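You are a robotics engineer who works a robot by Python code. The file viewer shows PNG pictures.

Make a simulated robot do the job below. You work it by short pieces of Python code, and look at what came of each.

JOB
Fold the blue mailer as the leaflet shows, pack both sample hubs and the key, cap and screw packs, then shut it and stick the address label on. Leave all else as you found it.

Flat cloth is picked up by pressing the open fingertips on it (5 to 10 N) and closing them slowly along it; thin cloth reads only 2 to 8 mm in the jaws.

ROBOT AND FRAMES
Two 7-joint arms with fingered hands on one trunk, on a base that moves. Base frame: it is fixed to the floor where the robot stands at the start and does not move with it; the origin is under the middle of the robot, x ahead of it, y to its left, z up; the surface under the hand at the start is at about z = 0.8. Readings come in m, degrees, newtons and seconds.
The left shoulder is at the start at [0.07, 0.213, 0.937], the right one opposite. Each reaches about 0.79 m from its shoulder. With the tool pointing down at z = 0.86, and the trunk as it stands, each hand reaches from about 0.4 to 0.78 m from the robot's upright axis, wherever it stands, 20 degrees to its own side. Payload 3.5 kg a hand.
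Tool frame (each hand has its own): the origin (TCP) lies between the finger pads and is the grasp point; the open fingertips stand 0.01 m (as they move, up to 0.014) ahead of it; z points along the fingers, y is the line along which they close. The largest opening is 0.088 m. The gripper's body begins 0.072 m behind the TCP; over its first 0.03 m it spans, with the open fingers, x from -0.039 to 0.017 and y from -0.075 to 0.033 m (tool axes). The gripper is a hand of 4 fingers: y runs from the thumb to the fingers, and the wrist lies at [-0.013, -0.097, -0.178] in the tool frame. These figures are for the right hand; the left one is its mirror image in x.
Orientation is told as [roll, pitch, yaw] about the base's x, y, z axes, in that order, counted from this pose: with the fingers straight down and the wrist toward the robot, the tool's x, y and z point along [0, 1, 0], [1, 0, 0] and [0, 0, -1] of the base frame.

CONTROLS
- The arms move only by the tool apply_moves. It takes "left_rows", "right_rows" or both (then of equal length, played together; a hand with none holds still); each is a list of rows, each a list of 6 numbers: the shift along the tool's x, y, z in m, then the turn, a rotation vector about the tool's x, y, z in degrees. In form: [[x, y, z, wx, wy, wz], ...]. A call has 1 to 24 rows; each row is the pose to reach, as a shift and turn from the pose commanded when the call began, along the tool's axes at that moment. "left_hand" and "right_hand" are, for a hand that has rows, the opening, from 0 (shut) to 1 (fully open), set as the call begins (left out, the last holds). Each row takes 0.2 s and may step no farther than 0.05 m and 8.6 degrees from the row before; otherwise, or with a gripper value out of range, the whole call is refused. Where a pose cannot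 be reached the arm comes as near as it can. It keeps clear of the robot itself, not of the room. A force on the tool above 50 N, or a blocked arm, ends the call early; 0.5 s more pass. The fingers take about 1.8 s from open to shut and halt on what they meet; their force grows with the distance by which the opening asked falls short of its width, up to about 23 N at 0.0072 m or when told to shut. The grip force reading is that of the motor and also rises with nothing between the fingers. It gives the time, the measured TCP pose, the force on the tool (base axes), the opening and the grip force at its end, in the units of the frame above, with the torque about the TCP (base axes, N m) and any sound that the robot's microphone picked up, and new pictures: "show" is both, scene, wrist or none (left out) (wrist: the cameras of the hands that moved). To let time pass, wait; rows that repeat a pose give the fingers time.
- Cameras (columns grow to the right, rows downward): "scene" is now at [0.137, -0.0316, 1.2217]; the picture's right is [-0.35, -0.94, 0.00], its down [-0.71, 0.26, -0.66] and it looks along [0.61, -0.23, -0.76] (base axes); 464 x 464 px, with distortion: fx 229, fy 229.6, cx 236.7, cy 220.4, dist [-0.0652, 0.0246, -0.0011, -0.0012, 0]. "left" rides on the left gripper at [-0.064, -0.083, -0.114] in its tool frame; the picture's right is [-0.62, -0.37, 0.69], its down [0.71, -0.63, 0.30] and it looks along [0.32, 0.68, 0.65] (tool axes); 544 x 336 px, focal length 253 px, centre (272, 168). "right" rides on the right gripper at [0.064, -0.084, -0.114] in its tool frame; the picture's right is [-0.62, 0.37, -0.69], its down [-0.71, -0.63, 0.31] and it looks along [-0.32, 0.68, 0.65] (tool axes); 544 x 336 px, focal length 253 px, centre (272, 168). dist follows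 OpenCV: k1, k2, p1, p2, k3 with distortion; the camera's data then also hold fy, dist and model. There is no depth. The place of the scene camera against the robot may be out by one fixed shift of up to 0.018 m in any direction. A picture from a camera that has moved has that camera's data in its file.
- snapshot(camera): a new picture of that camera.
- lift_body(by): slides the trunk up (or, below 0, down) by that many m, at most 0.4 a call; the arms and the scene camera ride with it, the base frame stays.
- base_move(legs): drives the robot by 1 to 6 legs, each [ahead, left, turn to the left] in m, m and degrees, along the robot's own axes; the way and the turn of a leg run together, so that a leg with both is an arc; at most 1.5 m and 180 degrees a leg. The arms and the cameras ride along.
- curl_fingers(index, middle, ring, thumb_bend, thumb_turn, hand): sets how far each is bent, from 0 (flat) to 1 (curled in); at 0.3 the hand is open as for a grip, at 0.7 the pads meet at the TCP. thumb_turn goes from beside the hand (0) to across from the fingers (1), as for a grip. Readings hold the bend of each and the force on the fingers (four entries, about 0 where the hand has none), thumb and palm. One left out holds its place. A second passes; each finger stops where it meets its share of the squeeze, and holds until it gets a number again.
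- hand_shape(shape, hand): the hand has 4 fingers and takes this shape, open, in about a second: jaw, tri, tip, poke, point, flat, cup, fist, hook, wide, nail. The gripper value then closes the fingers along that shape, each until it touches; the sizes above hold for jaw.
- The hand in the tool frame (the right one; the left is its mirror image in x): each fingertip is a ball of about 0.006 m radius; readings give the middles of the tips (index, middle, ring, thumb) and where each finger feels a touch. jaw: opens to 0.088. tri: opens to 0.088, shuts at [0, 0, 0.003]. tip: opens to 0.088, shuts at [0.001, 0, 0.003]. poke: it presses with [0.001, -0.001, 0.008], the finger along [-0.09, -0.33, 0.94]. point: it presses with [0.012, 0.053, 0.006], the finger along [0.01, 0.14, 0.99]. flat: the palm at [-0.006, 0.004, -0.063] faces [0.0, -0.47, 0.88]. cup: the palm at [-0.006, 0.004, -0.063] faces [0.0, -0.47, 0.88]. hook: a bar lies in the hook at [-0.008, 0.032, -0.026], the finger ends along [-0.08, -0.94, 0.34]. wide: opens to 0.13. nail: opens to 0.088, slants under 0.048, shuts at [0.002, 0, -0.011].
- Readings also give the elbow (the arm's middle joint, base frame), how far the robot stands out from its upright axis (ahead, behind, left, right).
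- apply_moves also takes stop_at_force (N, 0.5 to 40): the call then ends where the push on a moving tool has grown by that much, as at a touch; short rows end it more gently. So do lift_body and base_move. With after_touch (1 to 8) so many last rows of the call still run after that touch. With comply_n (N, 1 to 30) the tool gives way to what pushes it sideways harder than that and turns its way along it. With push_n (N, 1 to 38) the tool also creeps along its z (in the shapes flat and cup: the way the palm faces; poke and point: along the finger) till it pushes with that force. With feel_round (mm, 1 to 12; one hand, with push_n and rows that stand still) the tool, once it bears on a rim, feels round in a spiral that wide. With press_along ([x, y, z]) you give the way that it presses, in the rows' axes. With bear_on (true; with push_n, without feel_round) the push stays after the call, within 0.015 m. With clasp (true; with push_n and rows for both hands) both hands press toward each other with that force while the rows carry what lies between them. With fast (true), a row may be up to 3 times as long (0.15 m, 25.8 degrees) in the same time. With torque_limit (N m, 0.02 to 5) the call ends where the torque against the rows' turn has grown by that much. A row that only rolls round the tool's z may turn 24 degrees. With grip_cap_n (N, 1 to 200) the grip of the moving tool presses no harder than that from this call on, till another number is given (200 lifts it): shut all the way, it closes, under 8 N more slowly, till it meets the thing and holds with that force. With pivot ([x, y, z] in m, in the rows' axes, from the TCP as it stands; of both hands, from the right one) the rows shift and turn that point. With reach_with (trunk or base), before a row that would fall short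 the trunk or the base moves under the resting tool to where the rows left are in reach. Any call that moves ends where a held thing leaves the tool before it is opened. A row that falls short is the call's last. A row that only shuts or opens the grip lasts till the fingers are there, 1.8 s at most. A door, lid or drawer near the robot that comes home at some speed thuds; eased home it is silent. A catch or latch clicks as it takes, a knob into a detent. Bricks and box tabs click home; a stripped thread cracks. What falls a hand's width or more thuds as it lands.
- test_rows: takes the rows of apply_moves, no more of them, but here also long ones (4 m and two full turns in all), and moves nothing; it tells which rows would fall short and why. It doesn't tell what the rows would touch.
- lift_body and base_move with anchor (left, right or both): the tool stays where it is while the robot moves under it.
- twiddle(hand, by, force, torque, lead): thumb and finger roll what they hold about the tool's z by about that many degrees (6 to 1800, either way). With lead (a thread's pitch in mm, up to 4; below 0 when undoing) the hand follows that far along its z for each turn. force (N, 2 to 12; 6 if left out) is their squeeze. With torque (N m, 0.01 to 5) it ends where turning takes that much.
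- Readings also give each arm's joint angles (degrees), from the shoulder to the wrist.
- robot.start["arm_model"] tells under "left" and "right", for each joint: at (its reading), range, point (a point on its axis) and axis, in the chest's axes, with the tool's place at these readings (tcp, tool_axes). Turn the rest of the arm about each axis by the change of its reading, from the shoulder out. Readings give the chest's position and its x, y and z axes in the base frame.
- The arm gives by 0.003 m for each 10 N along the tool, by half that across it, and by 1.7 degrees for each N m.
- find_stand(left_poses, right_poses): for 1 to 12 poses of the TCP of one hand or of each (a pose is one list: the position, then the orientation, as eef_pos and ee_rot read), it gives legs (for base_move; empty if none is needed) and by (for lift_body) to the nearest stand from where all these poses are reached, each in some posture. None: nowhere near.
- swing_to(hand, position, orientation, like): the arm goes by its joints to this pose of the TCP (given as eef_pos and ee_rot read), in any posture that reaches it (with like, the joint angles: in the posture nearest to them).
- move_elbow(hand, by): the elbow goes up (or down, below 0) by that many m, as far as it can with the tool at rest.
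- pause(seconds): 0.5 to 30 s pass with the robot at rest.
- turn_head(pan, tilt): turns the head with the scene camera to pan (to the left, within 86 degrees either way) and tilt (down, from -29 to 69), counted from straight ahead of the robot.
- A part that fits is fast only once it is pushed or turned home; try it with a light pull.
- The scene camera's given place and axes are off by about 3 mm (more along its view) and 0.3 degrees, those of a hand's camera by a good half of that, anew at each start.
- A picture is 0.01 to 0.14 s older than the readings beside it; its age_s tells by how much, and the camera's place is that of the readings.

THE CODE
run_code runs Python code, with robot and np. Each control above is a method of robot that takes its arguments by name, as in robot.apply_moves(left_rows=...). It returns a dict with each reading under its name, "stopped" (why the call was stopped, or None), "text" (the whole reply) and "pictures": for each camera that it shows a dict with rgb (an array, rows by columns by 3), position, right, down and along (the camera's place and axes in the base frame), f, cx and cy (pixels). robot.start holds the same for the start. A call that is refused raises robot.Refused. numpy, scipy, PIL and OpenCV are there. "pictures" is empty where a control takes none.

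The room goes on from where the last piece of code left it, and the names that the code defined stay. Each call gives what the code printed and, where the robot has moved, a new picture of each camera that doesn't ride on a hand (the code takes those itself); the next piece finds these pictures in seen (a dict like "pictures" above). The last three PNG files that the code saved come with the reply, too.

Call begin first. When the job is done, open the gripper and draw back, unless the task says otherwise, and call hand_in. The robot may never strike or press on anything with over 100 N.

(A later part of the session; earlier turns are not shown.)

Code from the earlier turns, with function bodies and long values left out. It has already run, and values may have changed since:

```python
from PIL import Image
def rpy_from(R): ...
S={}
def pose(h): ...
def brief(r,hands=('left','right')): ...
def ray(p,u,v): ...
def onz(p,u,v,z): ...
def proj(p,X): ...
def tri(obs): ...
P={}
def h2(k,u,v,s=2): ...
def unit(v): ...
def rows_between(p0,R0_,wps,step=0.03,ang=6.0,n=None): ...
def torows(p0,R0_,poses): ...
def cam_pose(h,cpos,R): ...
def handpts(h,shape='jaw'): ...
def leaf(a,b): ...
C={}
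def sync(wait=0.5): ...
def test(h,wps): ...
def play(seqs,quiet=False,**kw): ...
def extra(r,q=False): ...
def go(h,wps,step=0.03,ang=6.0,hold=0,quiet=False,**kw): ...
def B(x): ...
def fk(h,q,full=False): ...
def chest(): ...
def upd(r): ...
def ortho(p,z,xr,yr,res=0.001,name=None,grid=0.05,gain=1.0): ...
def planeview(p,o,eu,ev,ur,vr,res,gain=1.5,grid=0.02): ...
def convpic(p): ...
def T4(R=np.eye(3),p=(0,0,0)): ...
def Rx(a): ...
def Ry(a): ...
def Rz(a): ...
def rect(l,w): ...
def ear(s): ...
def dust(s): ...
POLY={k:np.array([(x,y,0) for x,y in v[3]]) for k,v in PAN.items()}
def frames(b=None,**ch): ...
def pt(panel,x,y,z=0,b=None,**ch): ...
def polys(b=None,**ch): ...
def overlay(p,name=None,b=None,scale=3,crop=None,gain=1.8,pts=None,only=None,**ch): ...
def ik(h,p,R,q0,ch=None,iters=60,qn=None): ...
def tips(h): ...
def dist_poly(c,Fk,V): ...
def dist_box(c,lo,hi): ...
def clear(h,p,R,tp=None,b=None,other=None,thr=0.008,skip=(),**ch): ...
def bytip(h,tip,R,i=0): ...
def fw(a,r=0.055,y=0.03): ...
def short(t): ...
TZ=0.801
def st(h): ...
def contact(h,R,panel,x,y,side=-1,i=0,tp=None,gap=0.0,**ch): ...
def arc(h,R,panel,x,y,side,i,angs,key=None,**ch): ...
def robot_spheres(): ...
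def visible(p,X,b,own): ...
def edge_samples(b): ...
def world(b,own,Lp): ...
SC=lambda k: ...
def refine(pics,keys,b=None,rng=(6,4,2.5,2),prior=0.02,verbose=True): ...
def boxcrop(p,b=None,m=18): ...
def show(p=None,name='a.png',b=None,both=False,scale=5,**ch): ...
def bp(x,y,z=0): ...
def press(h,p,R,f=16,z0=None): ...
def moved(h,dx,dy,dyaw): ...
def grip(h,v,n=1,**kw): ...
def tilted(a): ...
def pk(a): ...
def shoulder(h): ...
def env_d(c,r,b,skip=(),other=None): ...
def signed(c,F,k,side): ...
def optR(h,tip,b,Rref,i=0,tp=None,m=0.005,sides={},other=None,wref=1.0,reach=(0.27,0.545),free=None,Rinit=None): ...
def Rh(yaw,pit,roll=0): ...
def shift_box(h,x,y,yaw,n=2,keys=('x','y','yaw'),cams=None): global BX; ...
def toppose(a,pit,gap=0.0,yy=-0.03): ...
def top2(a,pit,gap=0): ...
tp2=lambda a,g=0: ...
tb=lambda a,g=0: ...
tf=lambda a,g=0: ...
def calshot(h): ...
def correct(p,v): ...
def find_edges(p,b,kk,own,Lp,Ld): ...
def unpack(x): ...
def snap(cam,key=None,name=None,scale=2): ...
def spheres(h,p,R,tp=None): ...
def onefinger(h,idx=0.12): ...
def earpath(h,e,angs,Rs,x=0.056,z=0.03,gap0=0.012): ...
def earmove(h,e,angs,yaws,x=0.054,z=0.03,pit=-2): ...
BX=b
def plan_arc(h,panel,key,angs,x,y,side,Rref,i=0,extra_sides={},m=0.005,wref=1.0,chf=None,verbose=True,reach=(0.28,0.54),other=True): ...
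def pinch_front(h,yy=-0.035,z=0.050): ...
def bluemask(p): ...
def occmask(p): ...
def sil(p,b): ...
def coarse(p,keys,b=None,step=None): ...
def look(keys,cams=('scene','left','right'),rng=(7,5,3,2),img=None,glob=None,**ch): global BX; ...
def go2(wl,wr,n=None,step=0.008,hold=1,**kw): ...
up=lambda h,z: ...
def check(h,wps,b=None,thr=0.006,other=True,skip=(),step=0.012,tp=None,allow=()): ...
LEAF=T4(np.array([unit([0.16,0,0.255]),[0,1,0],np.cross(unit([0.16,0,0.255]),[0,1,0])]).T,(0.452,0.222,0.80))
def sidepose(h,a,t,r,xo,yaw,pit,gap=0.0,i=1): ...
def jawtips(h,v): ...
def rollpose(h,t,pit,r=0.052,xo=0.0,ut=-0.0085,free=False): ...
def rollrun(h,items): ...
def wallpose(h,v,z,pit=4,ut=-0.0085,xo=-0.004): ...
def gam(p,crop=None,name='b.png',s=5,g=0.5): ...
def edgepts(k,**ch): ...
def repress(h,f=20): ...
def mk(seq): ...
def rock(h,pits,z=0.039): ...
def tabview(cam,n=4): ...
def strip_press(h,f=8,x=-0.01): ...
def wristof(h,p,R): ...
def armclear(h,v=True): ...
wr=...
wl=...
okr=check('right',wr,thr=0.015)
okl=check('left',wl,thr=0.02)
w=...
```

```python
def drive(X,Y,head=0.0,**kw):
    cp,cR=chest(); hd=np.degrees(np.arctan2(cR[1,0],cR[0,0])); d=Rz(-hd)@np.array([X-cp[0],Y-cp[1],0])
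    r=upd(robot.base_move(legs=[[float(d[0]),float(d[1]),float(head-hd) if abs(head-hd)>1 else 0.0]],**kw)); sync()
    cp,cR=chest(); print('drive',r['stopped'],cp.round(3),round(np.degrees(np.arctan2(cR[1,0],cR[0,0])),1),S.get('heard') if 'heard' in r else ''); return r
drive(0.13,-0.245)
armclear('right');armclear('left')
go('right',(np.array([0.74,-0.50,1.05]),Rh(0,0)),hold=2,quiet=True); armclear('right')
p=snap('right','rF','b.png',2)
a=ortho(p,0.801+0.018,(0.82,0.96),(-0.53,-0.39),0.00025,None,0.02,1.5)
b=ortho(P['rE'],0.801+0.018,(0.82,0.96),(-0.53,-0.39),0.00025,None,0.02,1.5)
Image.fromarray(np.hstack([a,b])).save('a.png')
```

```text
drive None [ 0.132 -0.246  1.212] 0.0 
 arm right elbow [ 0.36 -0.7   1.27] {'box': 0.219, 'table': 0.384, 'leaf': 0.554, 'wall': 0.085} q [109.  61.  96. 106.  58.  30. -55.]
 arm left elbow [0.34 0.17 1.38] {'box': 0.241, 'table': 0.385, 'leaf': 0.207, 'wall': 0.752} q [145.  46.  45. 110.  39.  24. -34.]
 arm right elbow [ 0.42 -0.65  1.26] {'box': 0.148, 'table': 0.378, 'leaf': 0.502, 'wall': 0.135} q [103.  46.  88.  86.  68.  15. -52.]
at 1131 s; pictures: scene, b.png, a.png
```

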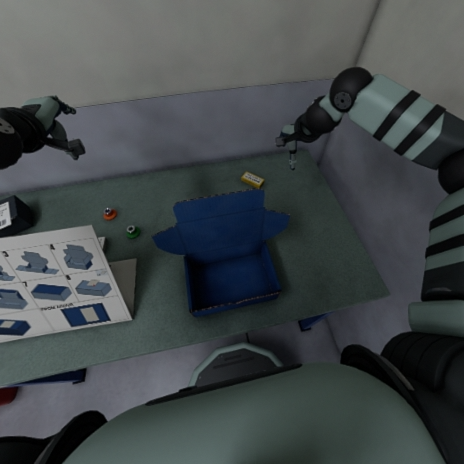

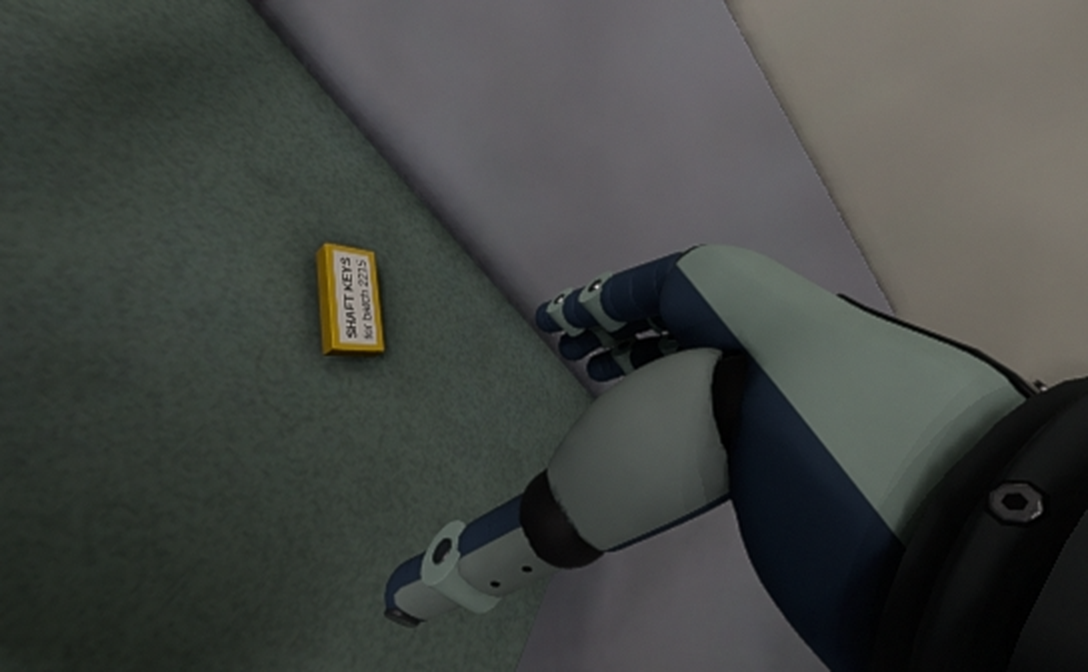

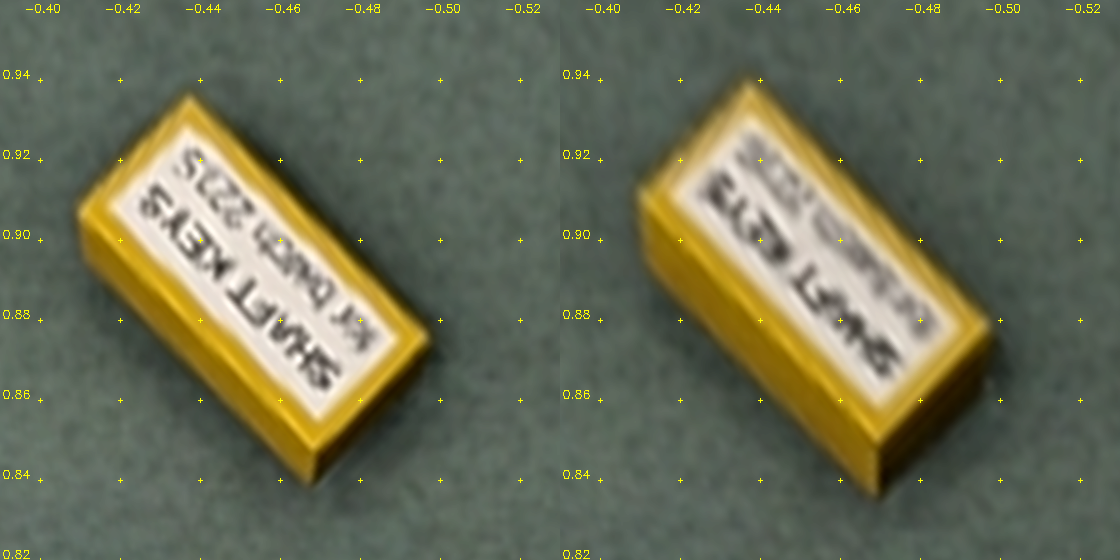

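```python
go('left',up('left',0.07),quiet=True)
drive(0.14,-0.285,24,anchor='right')
r=upd(robot.lift_body(by=-0.06,anchor='right')); sync()
armclear('right');armclear('left');print(shoulder('right'),C['left'][0],C['right'][0])
RY=Rh(-38,0,0)
for roll in(-10,10):
    R=Rh(-38,0,roll); p=np.array([0.8915,-0.453,0.814]); print(roll,wristof('right',p,R),np.linalg.norm(wristof('right',p,R)-shoulder('right')),((jawtips('right',0.6)@R.T)[:,2]*1000).round(1),short(test('right',[(p+[0,0,0.1],R),(p,R)])))
```

```text
drive None [ 0.146 -0.28   1.212] 24.3 
 arm right elbow [ 0.47 -0.68  1.22] {'box': 0.146, 'table': 0.301, 'leaf': 0.5, 'wall': 0.105} q [147.  77.  56. 109.  84.  12. -39.]
 arm left elbow [0.16 0.16 1.35] {'box': 0.362, 'table': 0.368, 'leaf': 0.265, 'wall': 0.725} q [151.  43.  47. 103.  45.  14. -34.]
[ 0.2956 -0.448   1.1516] [0.6028 0.1881 1.2094] [ 0.7414 -0.4967  1.0489]
-10 [ 0.8262 -0.379   0.9916] 0.5585157089674879 [-3.6 -1.5  4.  -1.8] every row is in reach
10 [ 0.7882 -0.4277  0.987 ] 0.5197251576030814 [-1.9 -4.6 -4.  -1.8] every row is in reach
at 1144 s; pictures: scene
```

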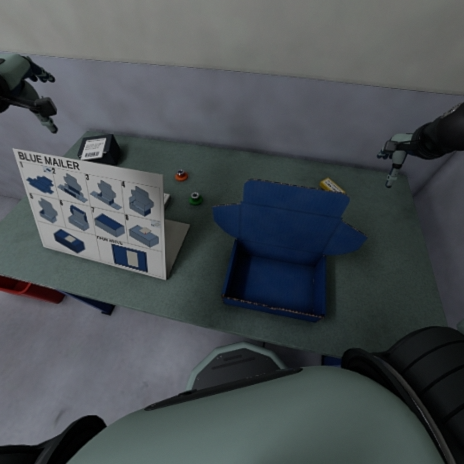

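```python
RY=Rh(-43,0,8); pc=np.array([0.8915,-0.453,0.0])
def graspP(h,c,R,ztip,v=0.5):
    """TCP so that the middle of thumb and index/middle tips is over c, tips at ztip"""
    tp=jawtips(h,v); m=(tp[3]+(tp[0]+tp[1])/2)/2
    return np.array([c[0],c[1],ztip])-R@m
pg=graspP('right',pc,RY,0.801+0.0105)
w=[(pg+[-0.03,0,0.17],Rh(-25,0,4)),(pg+[0,0,0.09],RY)]
if check('right',w):
    for x in w: go('right',x,quiet=True,hold=1,right_hand=0.75); armclear('right')
    p=snap('right','rG','b.png',2)
    ortho(p,0.819,(0.82,0.96),(-0.53,-0.39),0.00025,'a.png',0.02,1.5)
```

```text
every row is in reach 
 arm right elbow [ 0.55 -0.56  1.26] {'box': 0.125, 'table': 0.301, 'leaf': 0.434, 'wall': 0.225} q [124.  49.  46.  78.  64.  10. -14.]
 arm right elbow [ 0.58 -0.51  1.21] {'box': 0.087, 'table': 0.234, 'leaf': 0.415, 'wall': 0.275} q [108.  40.  47.  64.  61.  11.   4.]
at 1151 s; pictures: scene, b.png, a.png
```

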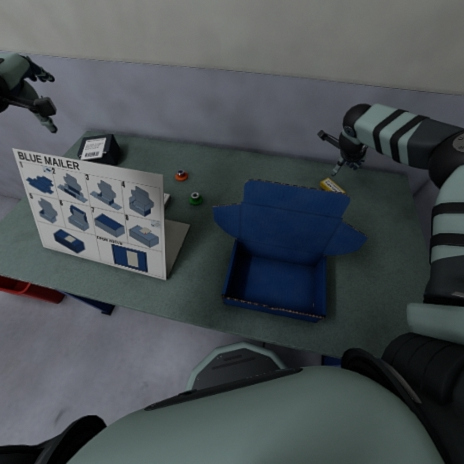

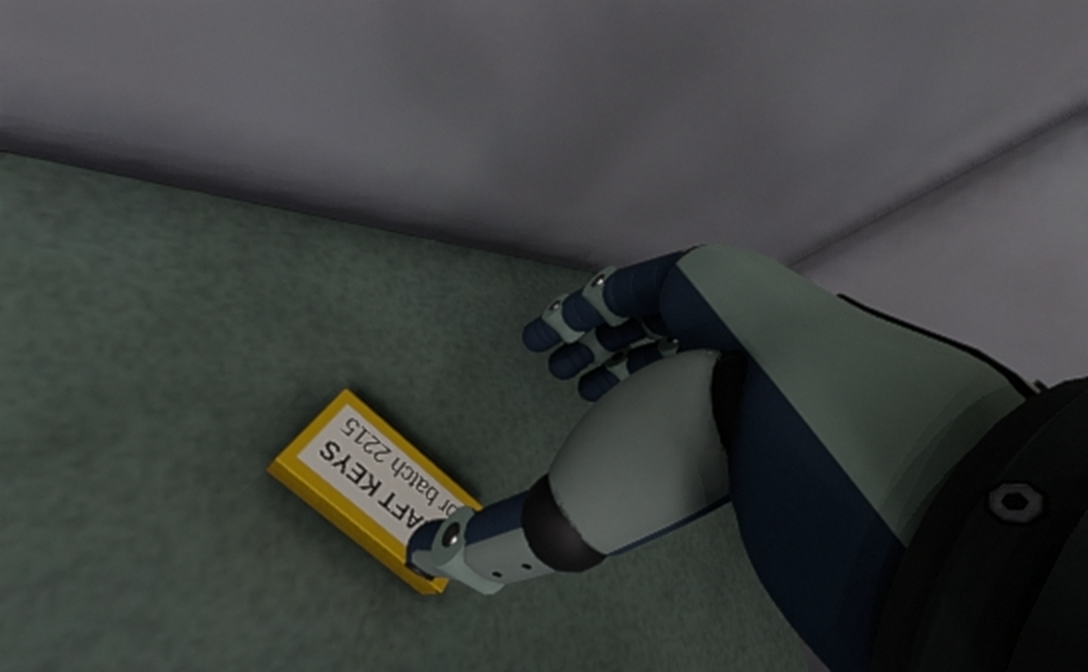

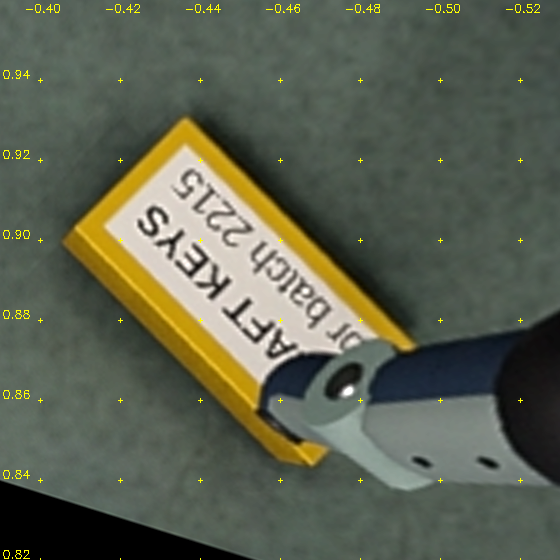

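```python
pg=graspP('right',(0.888,-0.4515),RY,0.801+0.0115)
go('right',(pg+[0,0,0.04],RY),step=0.015,quiet=True,hold=1); d=armclear('right')
if d>0.025:
    r=go('right',(pg,RY),step=0.008,hold=1,stop_at_force=6); d=armclear('right')
    grip('right',0.0,5,grip_cap_n=12); st('right'); print(tips('right'))
    snap('right','rH','b.png',2)
    go('right',up('right',0.02),step=0.005,quiet=True,hold=1); st('right')
    go('right',up('right',0.06),step=0.015,quiet=True,hold=2); st('right')
    snap('right','rI','c.png',2)
```

```text
arm right elbow [ 0.58 -0.5   1.18] {'box': 0.066, 'table': 0.183, 'leaf': 0.411, 'wall': 0.285} q [102.  39.  46.  62.  56.  13.   7.]
t=1156.7 stop=None
 right p=[ 0.8876 -0.4514  0.8149] rot=[  7.7   0.  -43.1] F=[ 0.14  0.33 -0.4 ] gap=0.0673 gf=0.0 err=[-1.  -0.2 -0.3] 0.3
 arm right elbow [ 0.59 -0.49  1.16] {'box': 0.056, 'table': 0.144, 'leaf': 0.412, 'wall': 0.295} q [96. 37. 45. 58. 52. 13.  8.]
right p [ 0.8877 -0.4516  0.815 ] rot [  7.7   0.  -43.1] F [-1.33  0.07 -0.2 ] T [-0.03 -0.02  0.02] ff [6.3, 3.4, 2.4, 0.1, 12.1, 0.0] gap 0.0317
[[ 0.0045  0.0206  0.0033]
 [-0.0091  0.0202  0.0034]
 [-0.0236  0.0194  0.0012]
 [ 0.0009 -0.0267  0.0022]]
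right p [ 0.8876 -0.4503  0.8356] rot [  7.8   0.  -43.1] F [-0.09 -0.63 -0.1 ] T [-0.02  0.02  0.02] ff [6.3, 3.3, 2.9, 0.0, 12.6, 0.1] gap 0.0317
right p [ 0.8886 -0.4518  0.8952] rot [  7.7   0.  -43.1] F [ 0.1   0.02 -0.2 ] T [-0.    0.02  0.  ] ff [6.4, 3.4, 2.9, 0.1, 12.6, 0.1] gap 0.0317
at 1165 s; pictures: scene, b.png, c.png
```

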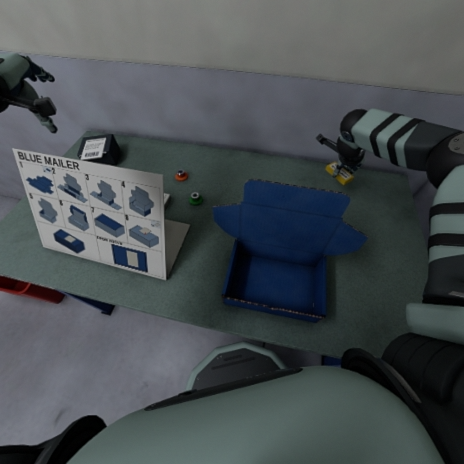

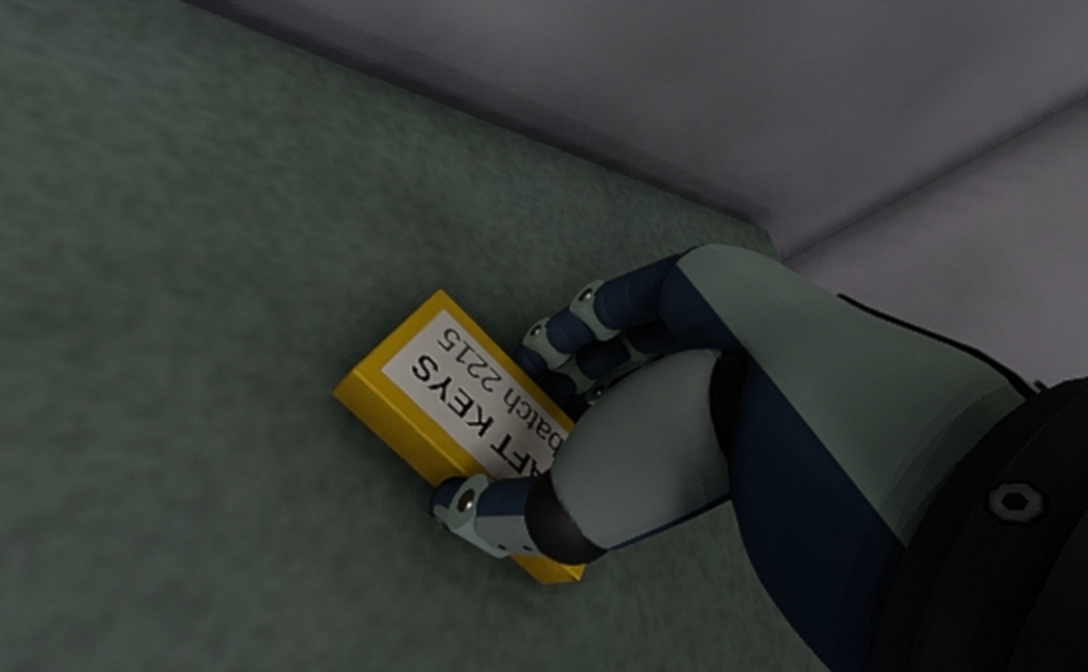

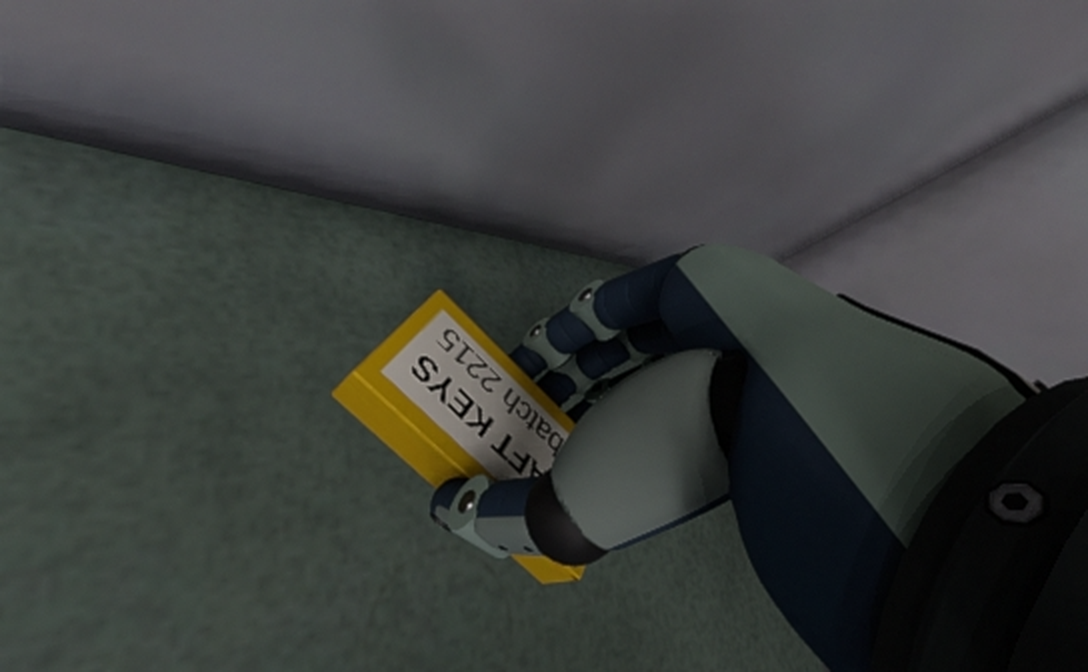

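```python
w=[(np.array([0.86,-0.46,1.02]),Rh(-25,0,6)),(np.array([0.82,-0.42,1.14]),Rh(10,-10,4))]
if check('right',w):
    for x in w: go('right',x,quiet=True); armclear('right')
    r=upd(robot.lift_body(by=0.08)); sync()
    drive(-0.02,-0.235,0)
    armclear('right');armclear('left');print(C['right'][0],rpy_from(C['right'][1]),C['left'][0]); st('right')
    look(['x','y','yaw','back','lid'],cams=('scene',),img=['scene'])
```

```text
every row is in reach 
 arm right elbow [ 0.54 -0.57  1.27] {'box': 0.144, 'table': 0.301, 'leaf': 0.452, 'wall': 0.215} q [130.  50.  45.  79.  67.   7. -15.]
 arm right elbow [ 0.49 -0.63  1.29] {'box': 0.198, 'table': 0.301, 'leaf': 0.493, 'wall': 0.155} q [149.  59.  49.  92.  64.   1. -46.]
drive None [-0.006 -0.204  1.23 ] 0.2 
 arm right elbow [ 0.17 -0.66  1.36] {'box': 0.352, 'table': 0.464, 'leaf': 0.645, 'wall': 0.125} q [149.  59.  50.  91.  65.   1. -46.]
 arm left elbow [0.19 0.19 1.42] {'box': 0.37, 'table': 0.465, 'leaf': 0.339, 'wall': 0.794} q [152.  42.  47. 103.  45.  13. -34.]
[ 0.5526 -0.6081  1.2205] [  4.2  -9.8 -14.6] [0.6032 0.0368 1.2902]
right p [ 0.5526 -0.6081  1.2205] rot [  4.2  -9.8 -14.6] F [ 0.43 -0.13  0.3 ] T [ 0.    0.03 -0.04] ff [6.2, 3.5, 3.0, 0.0, 12.7, 0.0] gap 0.0324
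fit: x=0.5010 y=-0.2854 yaw=0.3(0.1) back=87.3(0.7) lid=-0.8(0.9) | n 551 med 0.43
at 1177 s; pictures: scene, a.png
```

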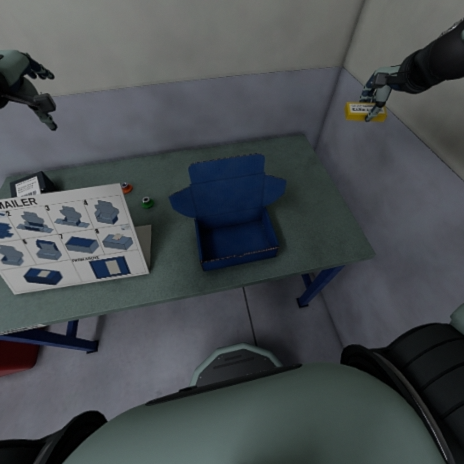

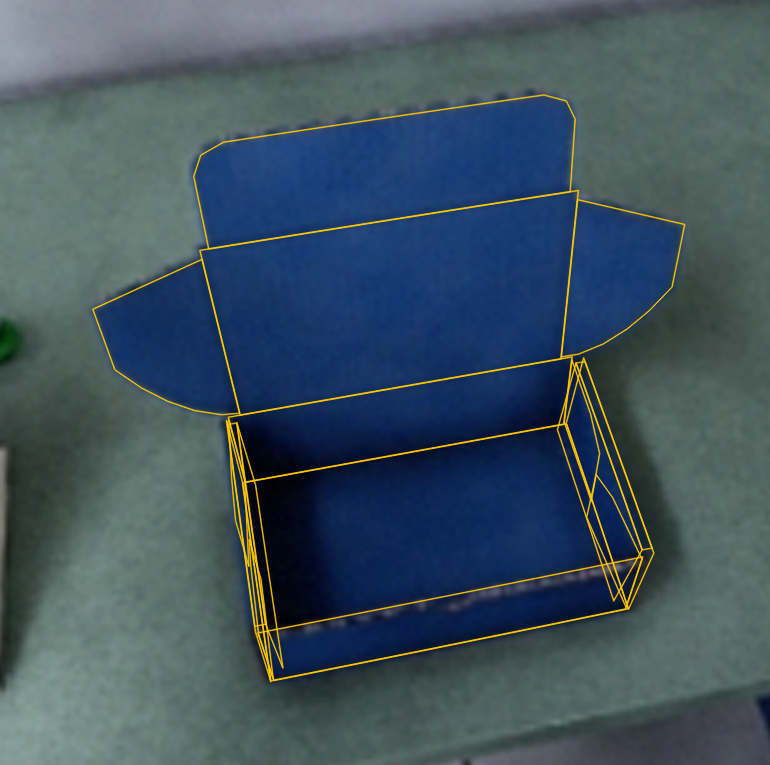

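```python
def drive(X,Y,head=0.0,**kw):
    cp,cR=chest(); hd=np.degrees(np.arctan2(cR[1,0],cR[0,0])); tn=float(head-hd) if abs(head-hd)>1 else 0.0
    d=Rz(-hd-tn/2)@np.array([X-cp[0],Y-cp[1],0])
    r=upd(robot.base_move(legs=[[float(d[0]),float(d[1]),tn]],**kw)); sync()
    cp,cR=chest(); print('drive',r['stopped'],cp.round(3),round(np.degrees(np.arctan2(cR[1,0],cR[0,0])),1),S.get('heard') if 'heard' in r else ''); return r
BX.update(oR=89,oL=89)
RP=Rh(90,0,3)
w=[(np.array([0.49,-0.56,1.08]),Rh(20,-5,3)),(np.array([0.46,-0.42,0.98]),Rh(65,0,3)),(bp(0.0,-0.05,0.125),RP)]
if check('right',w,thr=0.02):
    for x in w: go('right',x,quiet=True); armclear('right')
    sync(); look(['x','y','yaw','back','lid','front','oR','oL'],cams=('scene','right'))
    for y in(-0.05,-0.06): print(y,clear('right',bp(0.012,y,0.016),RP,thr=0.015,tp=jawtips('right',0.55)))
```

```text
every row is in reach 
 arm right elbow [ 0.13 -0.7   1.28] {'box': 0.3, 'table': 0.401, 'leaf': 0.644, 'wall': 0.085} q [143.  77.  43. 108.  50.  -7. -76.]
 arm right elbow [ 0.22 -0.65  1.3 ] {'box': 0.168, 'table': 0.311, 'leaf': 0.515, 'wall': 0.135} q [120.  57.  43. 107.  29. -21. -98.]
 arm right elbow [ 0.32 -0.56  1.28] {'box': 0.039, 'table': 0.259, 'leaf': 0.405, 'wall': 0.225} q [ 106.   32.   44.   84.   19.  -38. -110.]
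fit: x=0.4997 y=-0.2861 yaw=0.7(0.1) back=85.7(0.6) lid=0.8(0.9) front=88.1(0.1) oR=90.7(0.1) oL=88.2(0.2) | n 792 med 0.45
-0.05 iR:thumb 11 | dR:wrist 10 | base:middle_tip 6,index_tip 7,thumb_tip 7 | table:middle_tip 7,index_tip 8,thumb_tip 9
-0.06 eFR:thumb 12 | eBR:thumb 6 | oR:thumb 8 | sR:thumb 8 | iR:thumb 1,thumb_tip 15 | dR:wrist 8 | base:middle_tip 6,index_tip 7,thumb_tip 7 | table:middle_tip 7,index_tip 8,thumb_tip 9
at 1188 s; pictures: scene, a.png, b.png
```

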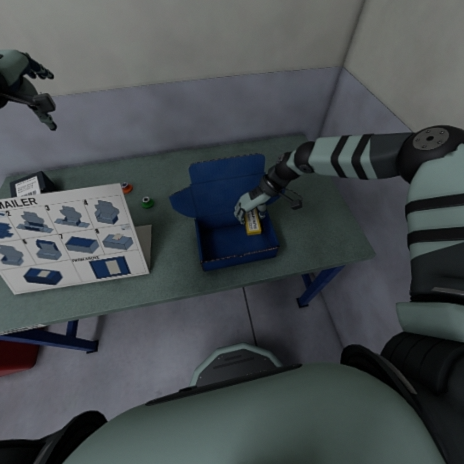

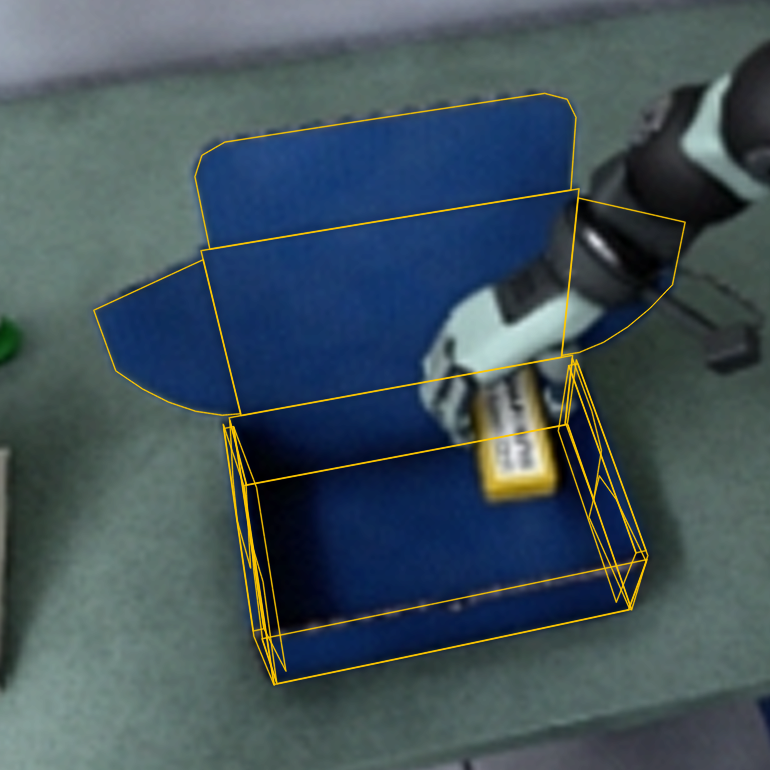

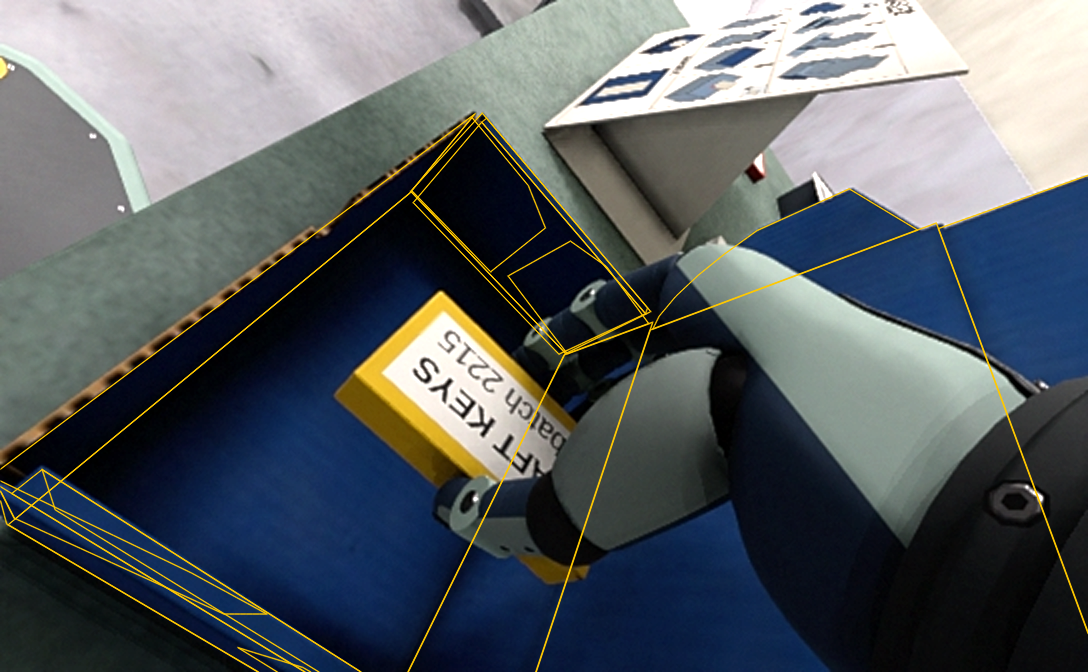

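```python
pp=bp(0.010,-0.052,0); pp[2]=0.8185
RP=Rh(90+BX['yaw'],0,4)
w=[(pp+[0,0,0.10],RP),(pp+[0,0,0.02],RP)]
if check('right',w):
    go('right',w,step=0.015,quiet=True,hold=1)
    r=go('right',(pp,RP),step=0.004,hold=1,stop_at_force=4)
    grip('right',0.56,4); st('right')
    go('right',up('right',0.04),step=0.008,quiet=True)
    go('right',(bp(-0.01,-0.05,0.13),Rh(85,0,0)),step=0.015,quiet=True,hold=1)
    look(['x','y','yaw'],cams=('scene','right'))
```

```text
every row is in reach 
t=1195.0 stop=None
 right p=[ 0.5114 -0.3385  0.8177] rot=[ 3.9  0.  90.9] F=[-0.03  1.31  0.2 ] gap=0.0334 gf=12.4 err=[ 1.1 -0.5 -0.8] 0.2
right p [ 0.5113 -0.3387  0.8176] rot [ 3.8  0.  90.8] F [ 0.46 -0.32  0.9 ] T [-0.02 -0.02  0.02] ff [0.0, 0.0, 0.0, 0.1, 0.0, 0.0] gap 0.0484
fit: x=0.4981 y=-0.2859 yaw=0.5(0.1) | n 788 med 0.54
at 1202 s; pictures: scene, a.png, b.png
```

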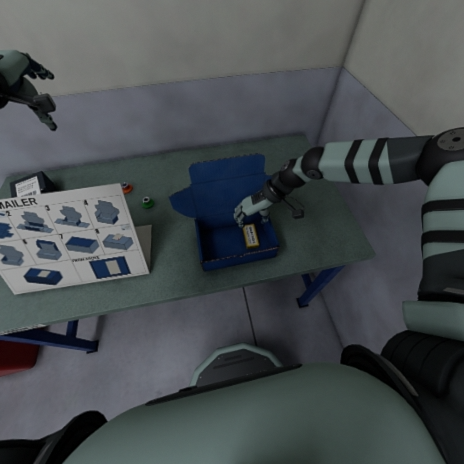

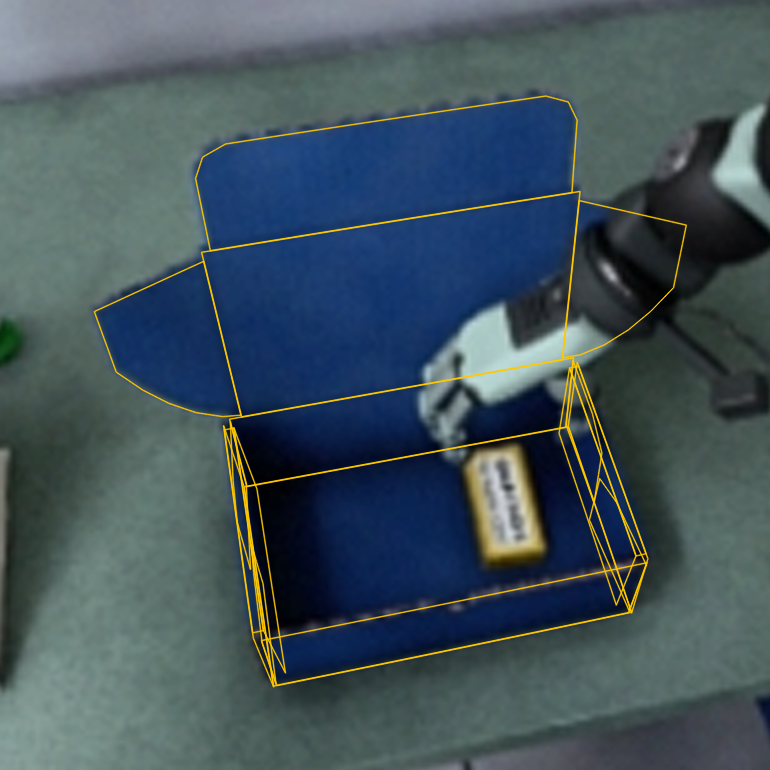

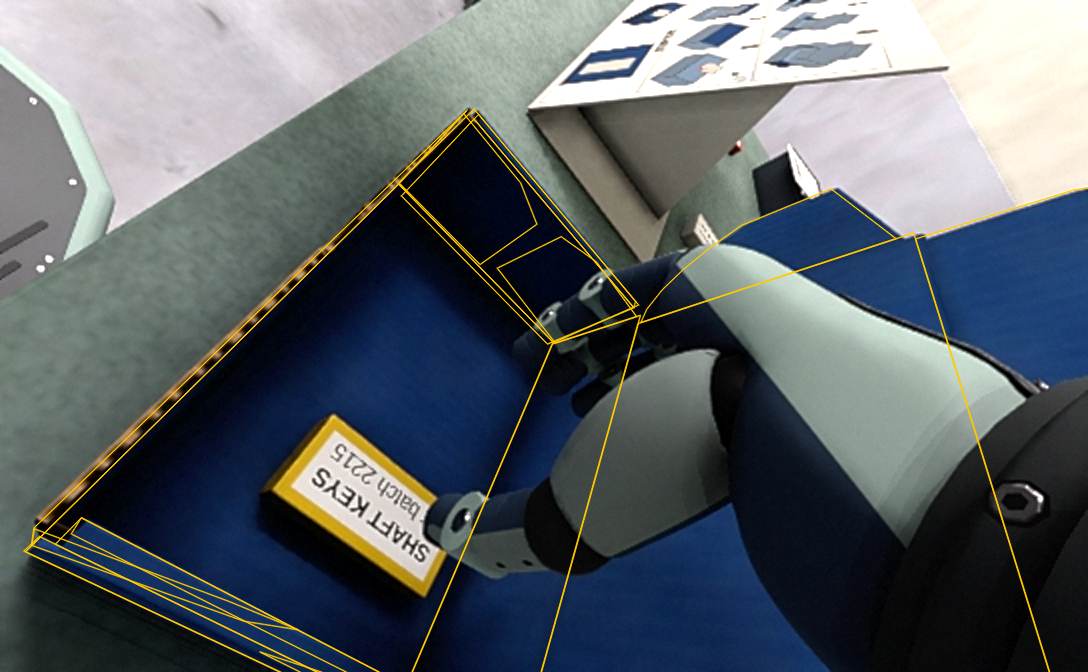

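```python
def travel(h,z=1.24):
    cp,cR=chest(); sg=1 if h=='left' else -1
    return cp*[1,1,0]+cR@np.array([0.58,sg*0.26,0])+[0,0,z], cR@Rh(0,-15)
w=[(np.array([0.46,-0.42,0.99]),Rh(65,0,0)),(np.array([0.49,-0.53,1.14]),Rh(20,-10,0)),travel('right')]
if check('right',w,thr=0.02):
    for x in w: go('right',x,quiet=True,right_hand=1.0,grip_cap_n=200); armclear('right')
go('left',(np.array([0.58,0.05,1.24]),Rh(0,0)),quiet=True); armclear('left')
drive(0.12,0.20,0)
armclear('left');armclear('right')
r=upd(robot.turn_head(pan=0,tilt=50)); sync()
snap('scene','sB','a.png',2); snap('left','lF','b.png',2); snap('right','rJ','c.png',2)
```

```text
every row is in reach 
 arm right elbow [ 0.22 -0.66  1.31] {'box': 0.178, 'table': 0.319, 'leaf': 0.519, 'wall': 0.125} q [ 123.   58.   42.  110.   29.  -18. -100.]
 arm right elbow [ 0.12 -0.7   1.3 ] {'box': 0.317, 'table': 0.45, 'leaf': 0.638, 'wall': 0.085} q [152.  76.  45. 114.  54.  -4. -70.]
 arm right elbow [ 0.2  -0.61  1.4 ] {'box': 0.299, 'table': 0.463, 'leaf': 0.566, 'wall': 0.175} q [146.  46.  54. 101.  57.   3. -37.]
 arm left elbow [0.22 0.14 1.44] {'box': 0.379, 'table': 0.465, 'leaf': 0.338, 'wall': 0.793} q [147.  31.  44.  82.  57. -21. -40.]
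drive None [0.121 0.204 1.23 ] 0.1 
 arm left elbow [0.35 0.55 1.44] {'box': 0.642, 'table': 0.405, 'leaf': 0.316, 'wall': 1.202} q [147.  31.  44.  82.  57. -21. -40.]
 arm right elbow [ 0.32 -0.2   1.4 ] {'box': 0.271, 'table': 0.405, 'leaf': 0.294, 'wall': 0.585} q [146.  46.  54. 101.  57.   3. -37.]
at 1222 s; pictures: scene, a.png, b.png, c.png
```

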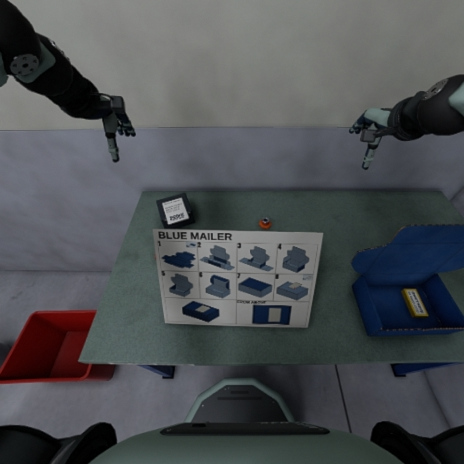

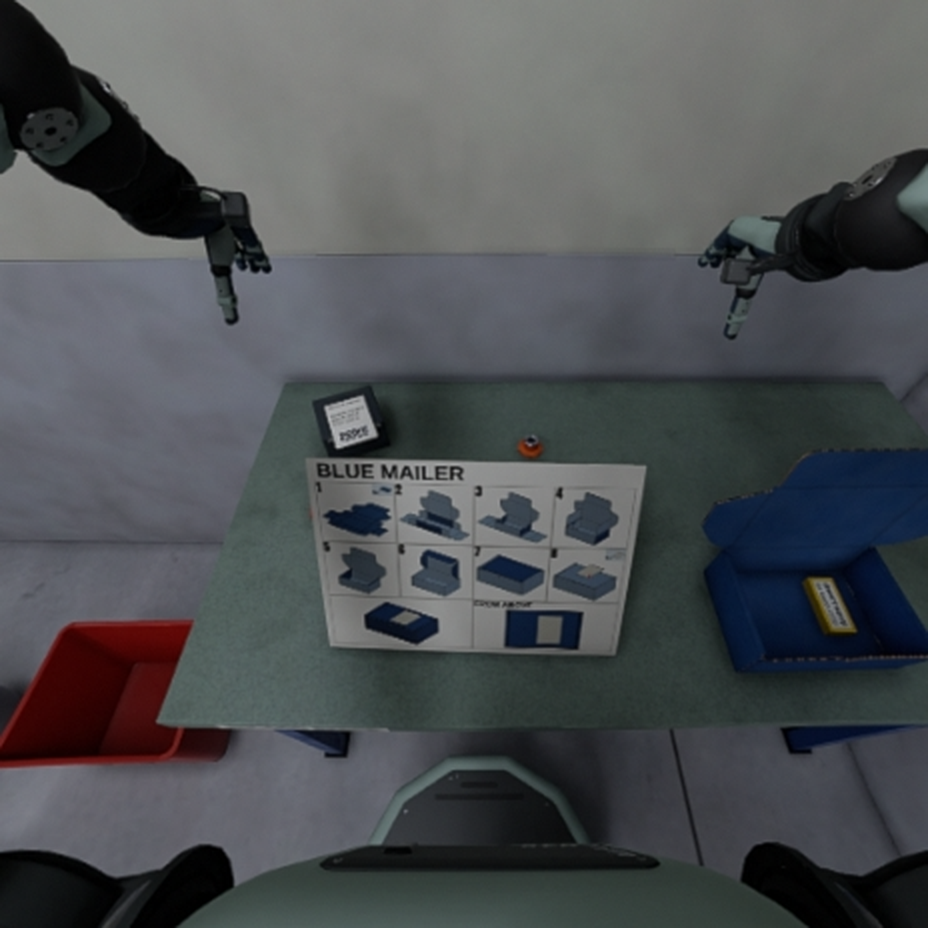

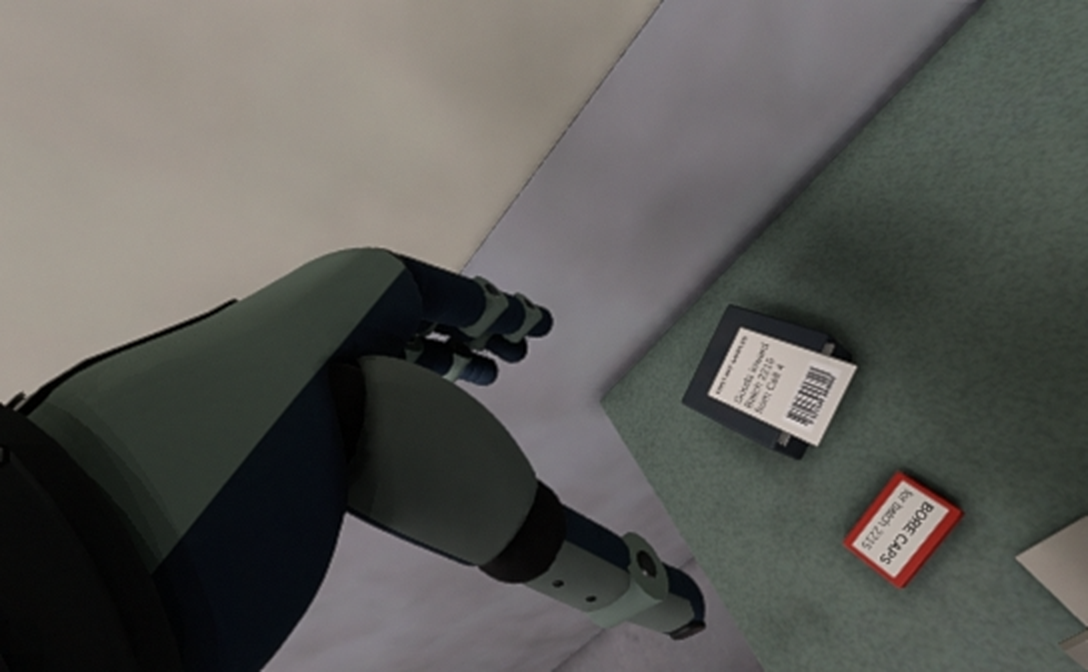

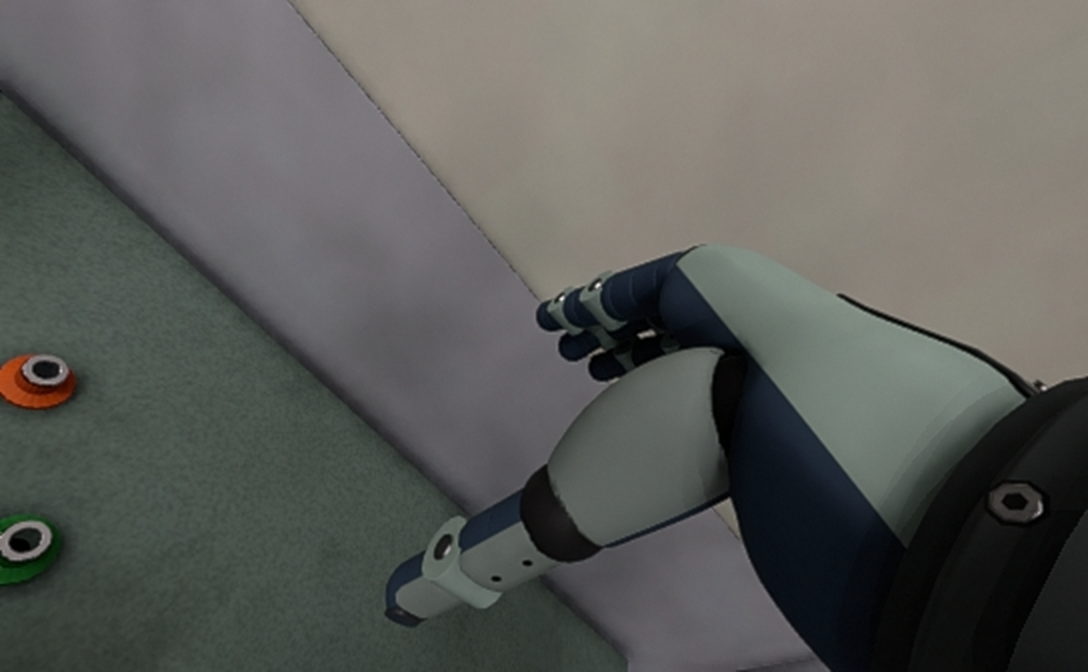

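```python
wr=[(np.array([0.74,-0.02,1.14]),Rh(55,10))]; wl=[(np.array([0.72,0.46,1.17]),Rh(-40,12))]
if check('right',wr,thr=0.03): go('right',wr,quiet=True,hold=2)
if check('left',wl,thr=0.03): go('left',wl,quiet=True,hold=2)
armclear('left');armclear('right')
snap('left','lG','b.png',2); snap('right','rK','c.png',2)
Lp=np.array([(0,-0.215,0,1),(0.305,-0.215,0,1),(0.305,0.215,0,1),(0,0.215,0,1)])@LEAF.T
print(Lp[:,:3].round(3))
for k in('sB','lG','rK','lF'): print(k,(proj(P[k],Lp[:,:3])*2+0.5).round(0).tolist())
a=ortho(P['rK'],0.825,(0.60,0.90),(-0.06,0.22),0.0005,None,0.02,1.4)
b=ortho(P['lF'],0.825,(0.62,0.92),(0.32,0.60),0.0005,None,0.02,1.4)
Image.fromarray(np.hstack([b,a])).save('a.png')
```

```text
every row is in reach 
   every row is in reach 
 arm left elbow [0.4  0.53 1.4 ] {'box': 0.641, 'table': 0.404, 'leaf': 0.276, 'wall': 1.202} q [134.  24.  34.  62.  41. -51. -77.]
 arm right elbow [ 0.43 -0.1   1.37] {'box': 0.225, 'table': 0.404, 'leaf': 0.253, 'wall': 0.685} q [126.  22.  39.  55.  40. -55. -91.]
[[0.452 0.007 0.8  ]
 [0.614 0.007 1.058]
 [0.614 0.437 1.058]
 [0.452 0.437 0.8  ]]
sB [[613.0, 653.0], [637.0, 459.0], [297.0, 460.0], [324.0, 653.0]]
lG [[1376.0, -213.0], [1097.0, -598.0], [1033.0, 419.0], [1377.0, 487.0]]
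rK [[-371.0, 352.0], [-1.0, 303.0], [275.0, -468.0], [-50.0, -225.0]]
lF [[3584.0, 330.0], [4429.0, -1236.0], [1015.0, 659.0], [1387.0, 947.0]]
at 1231 s; pictures: scene, b.png, c.png, a.png
```

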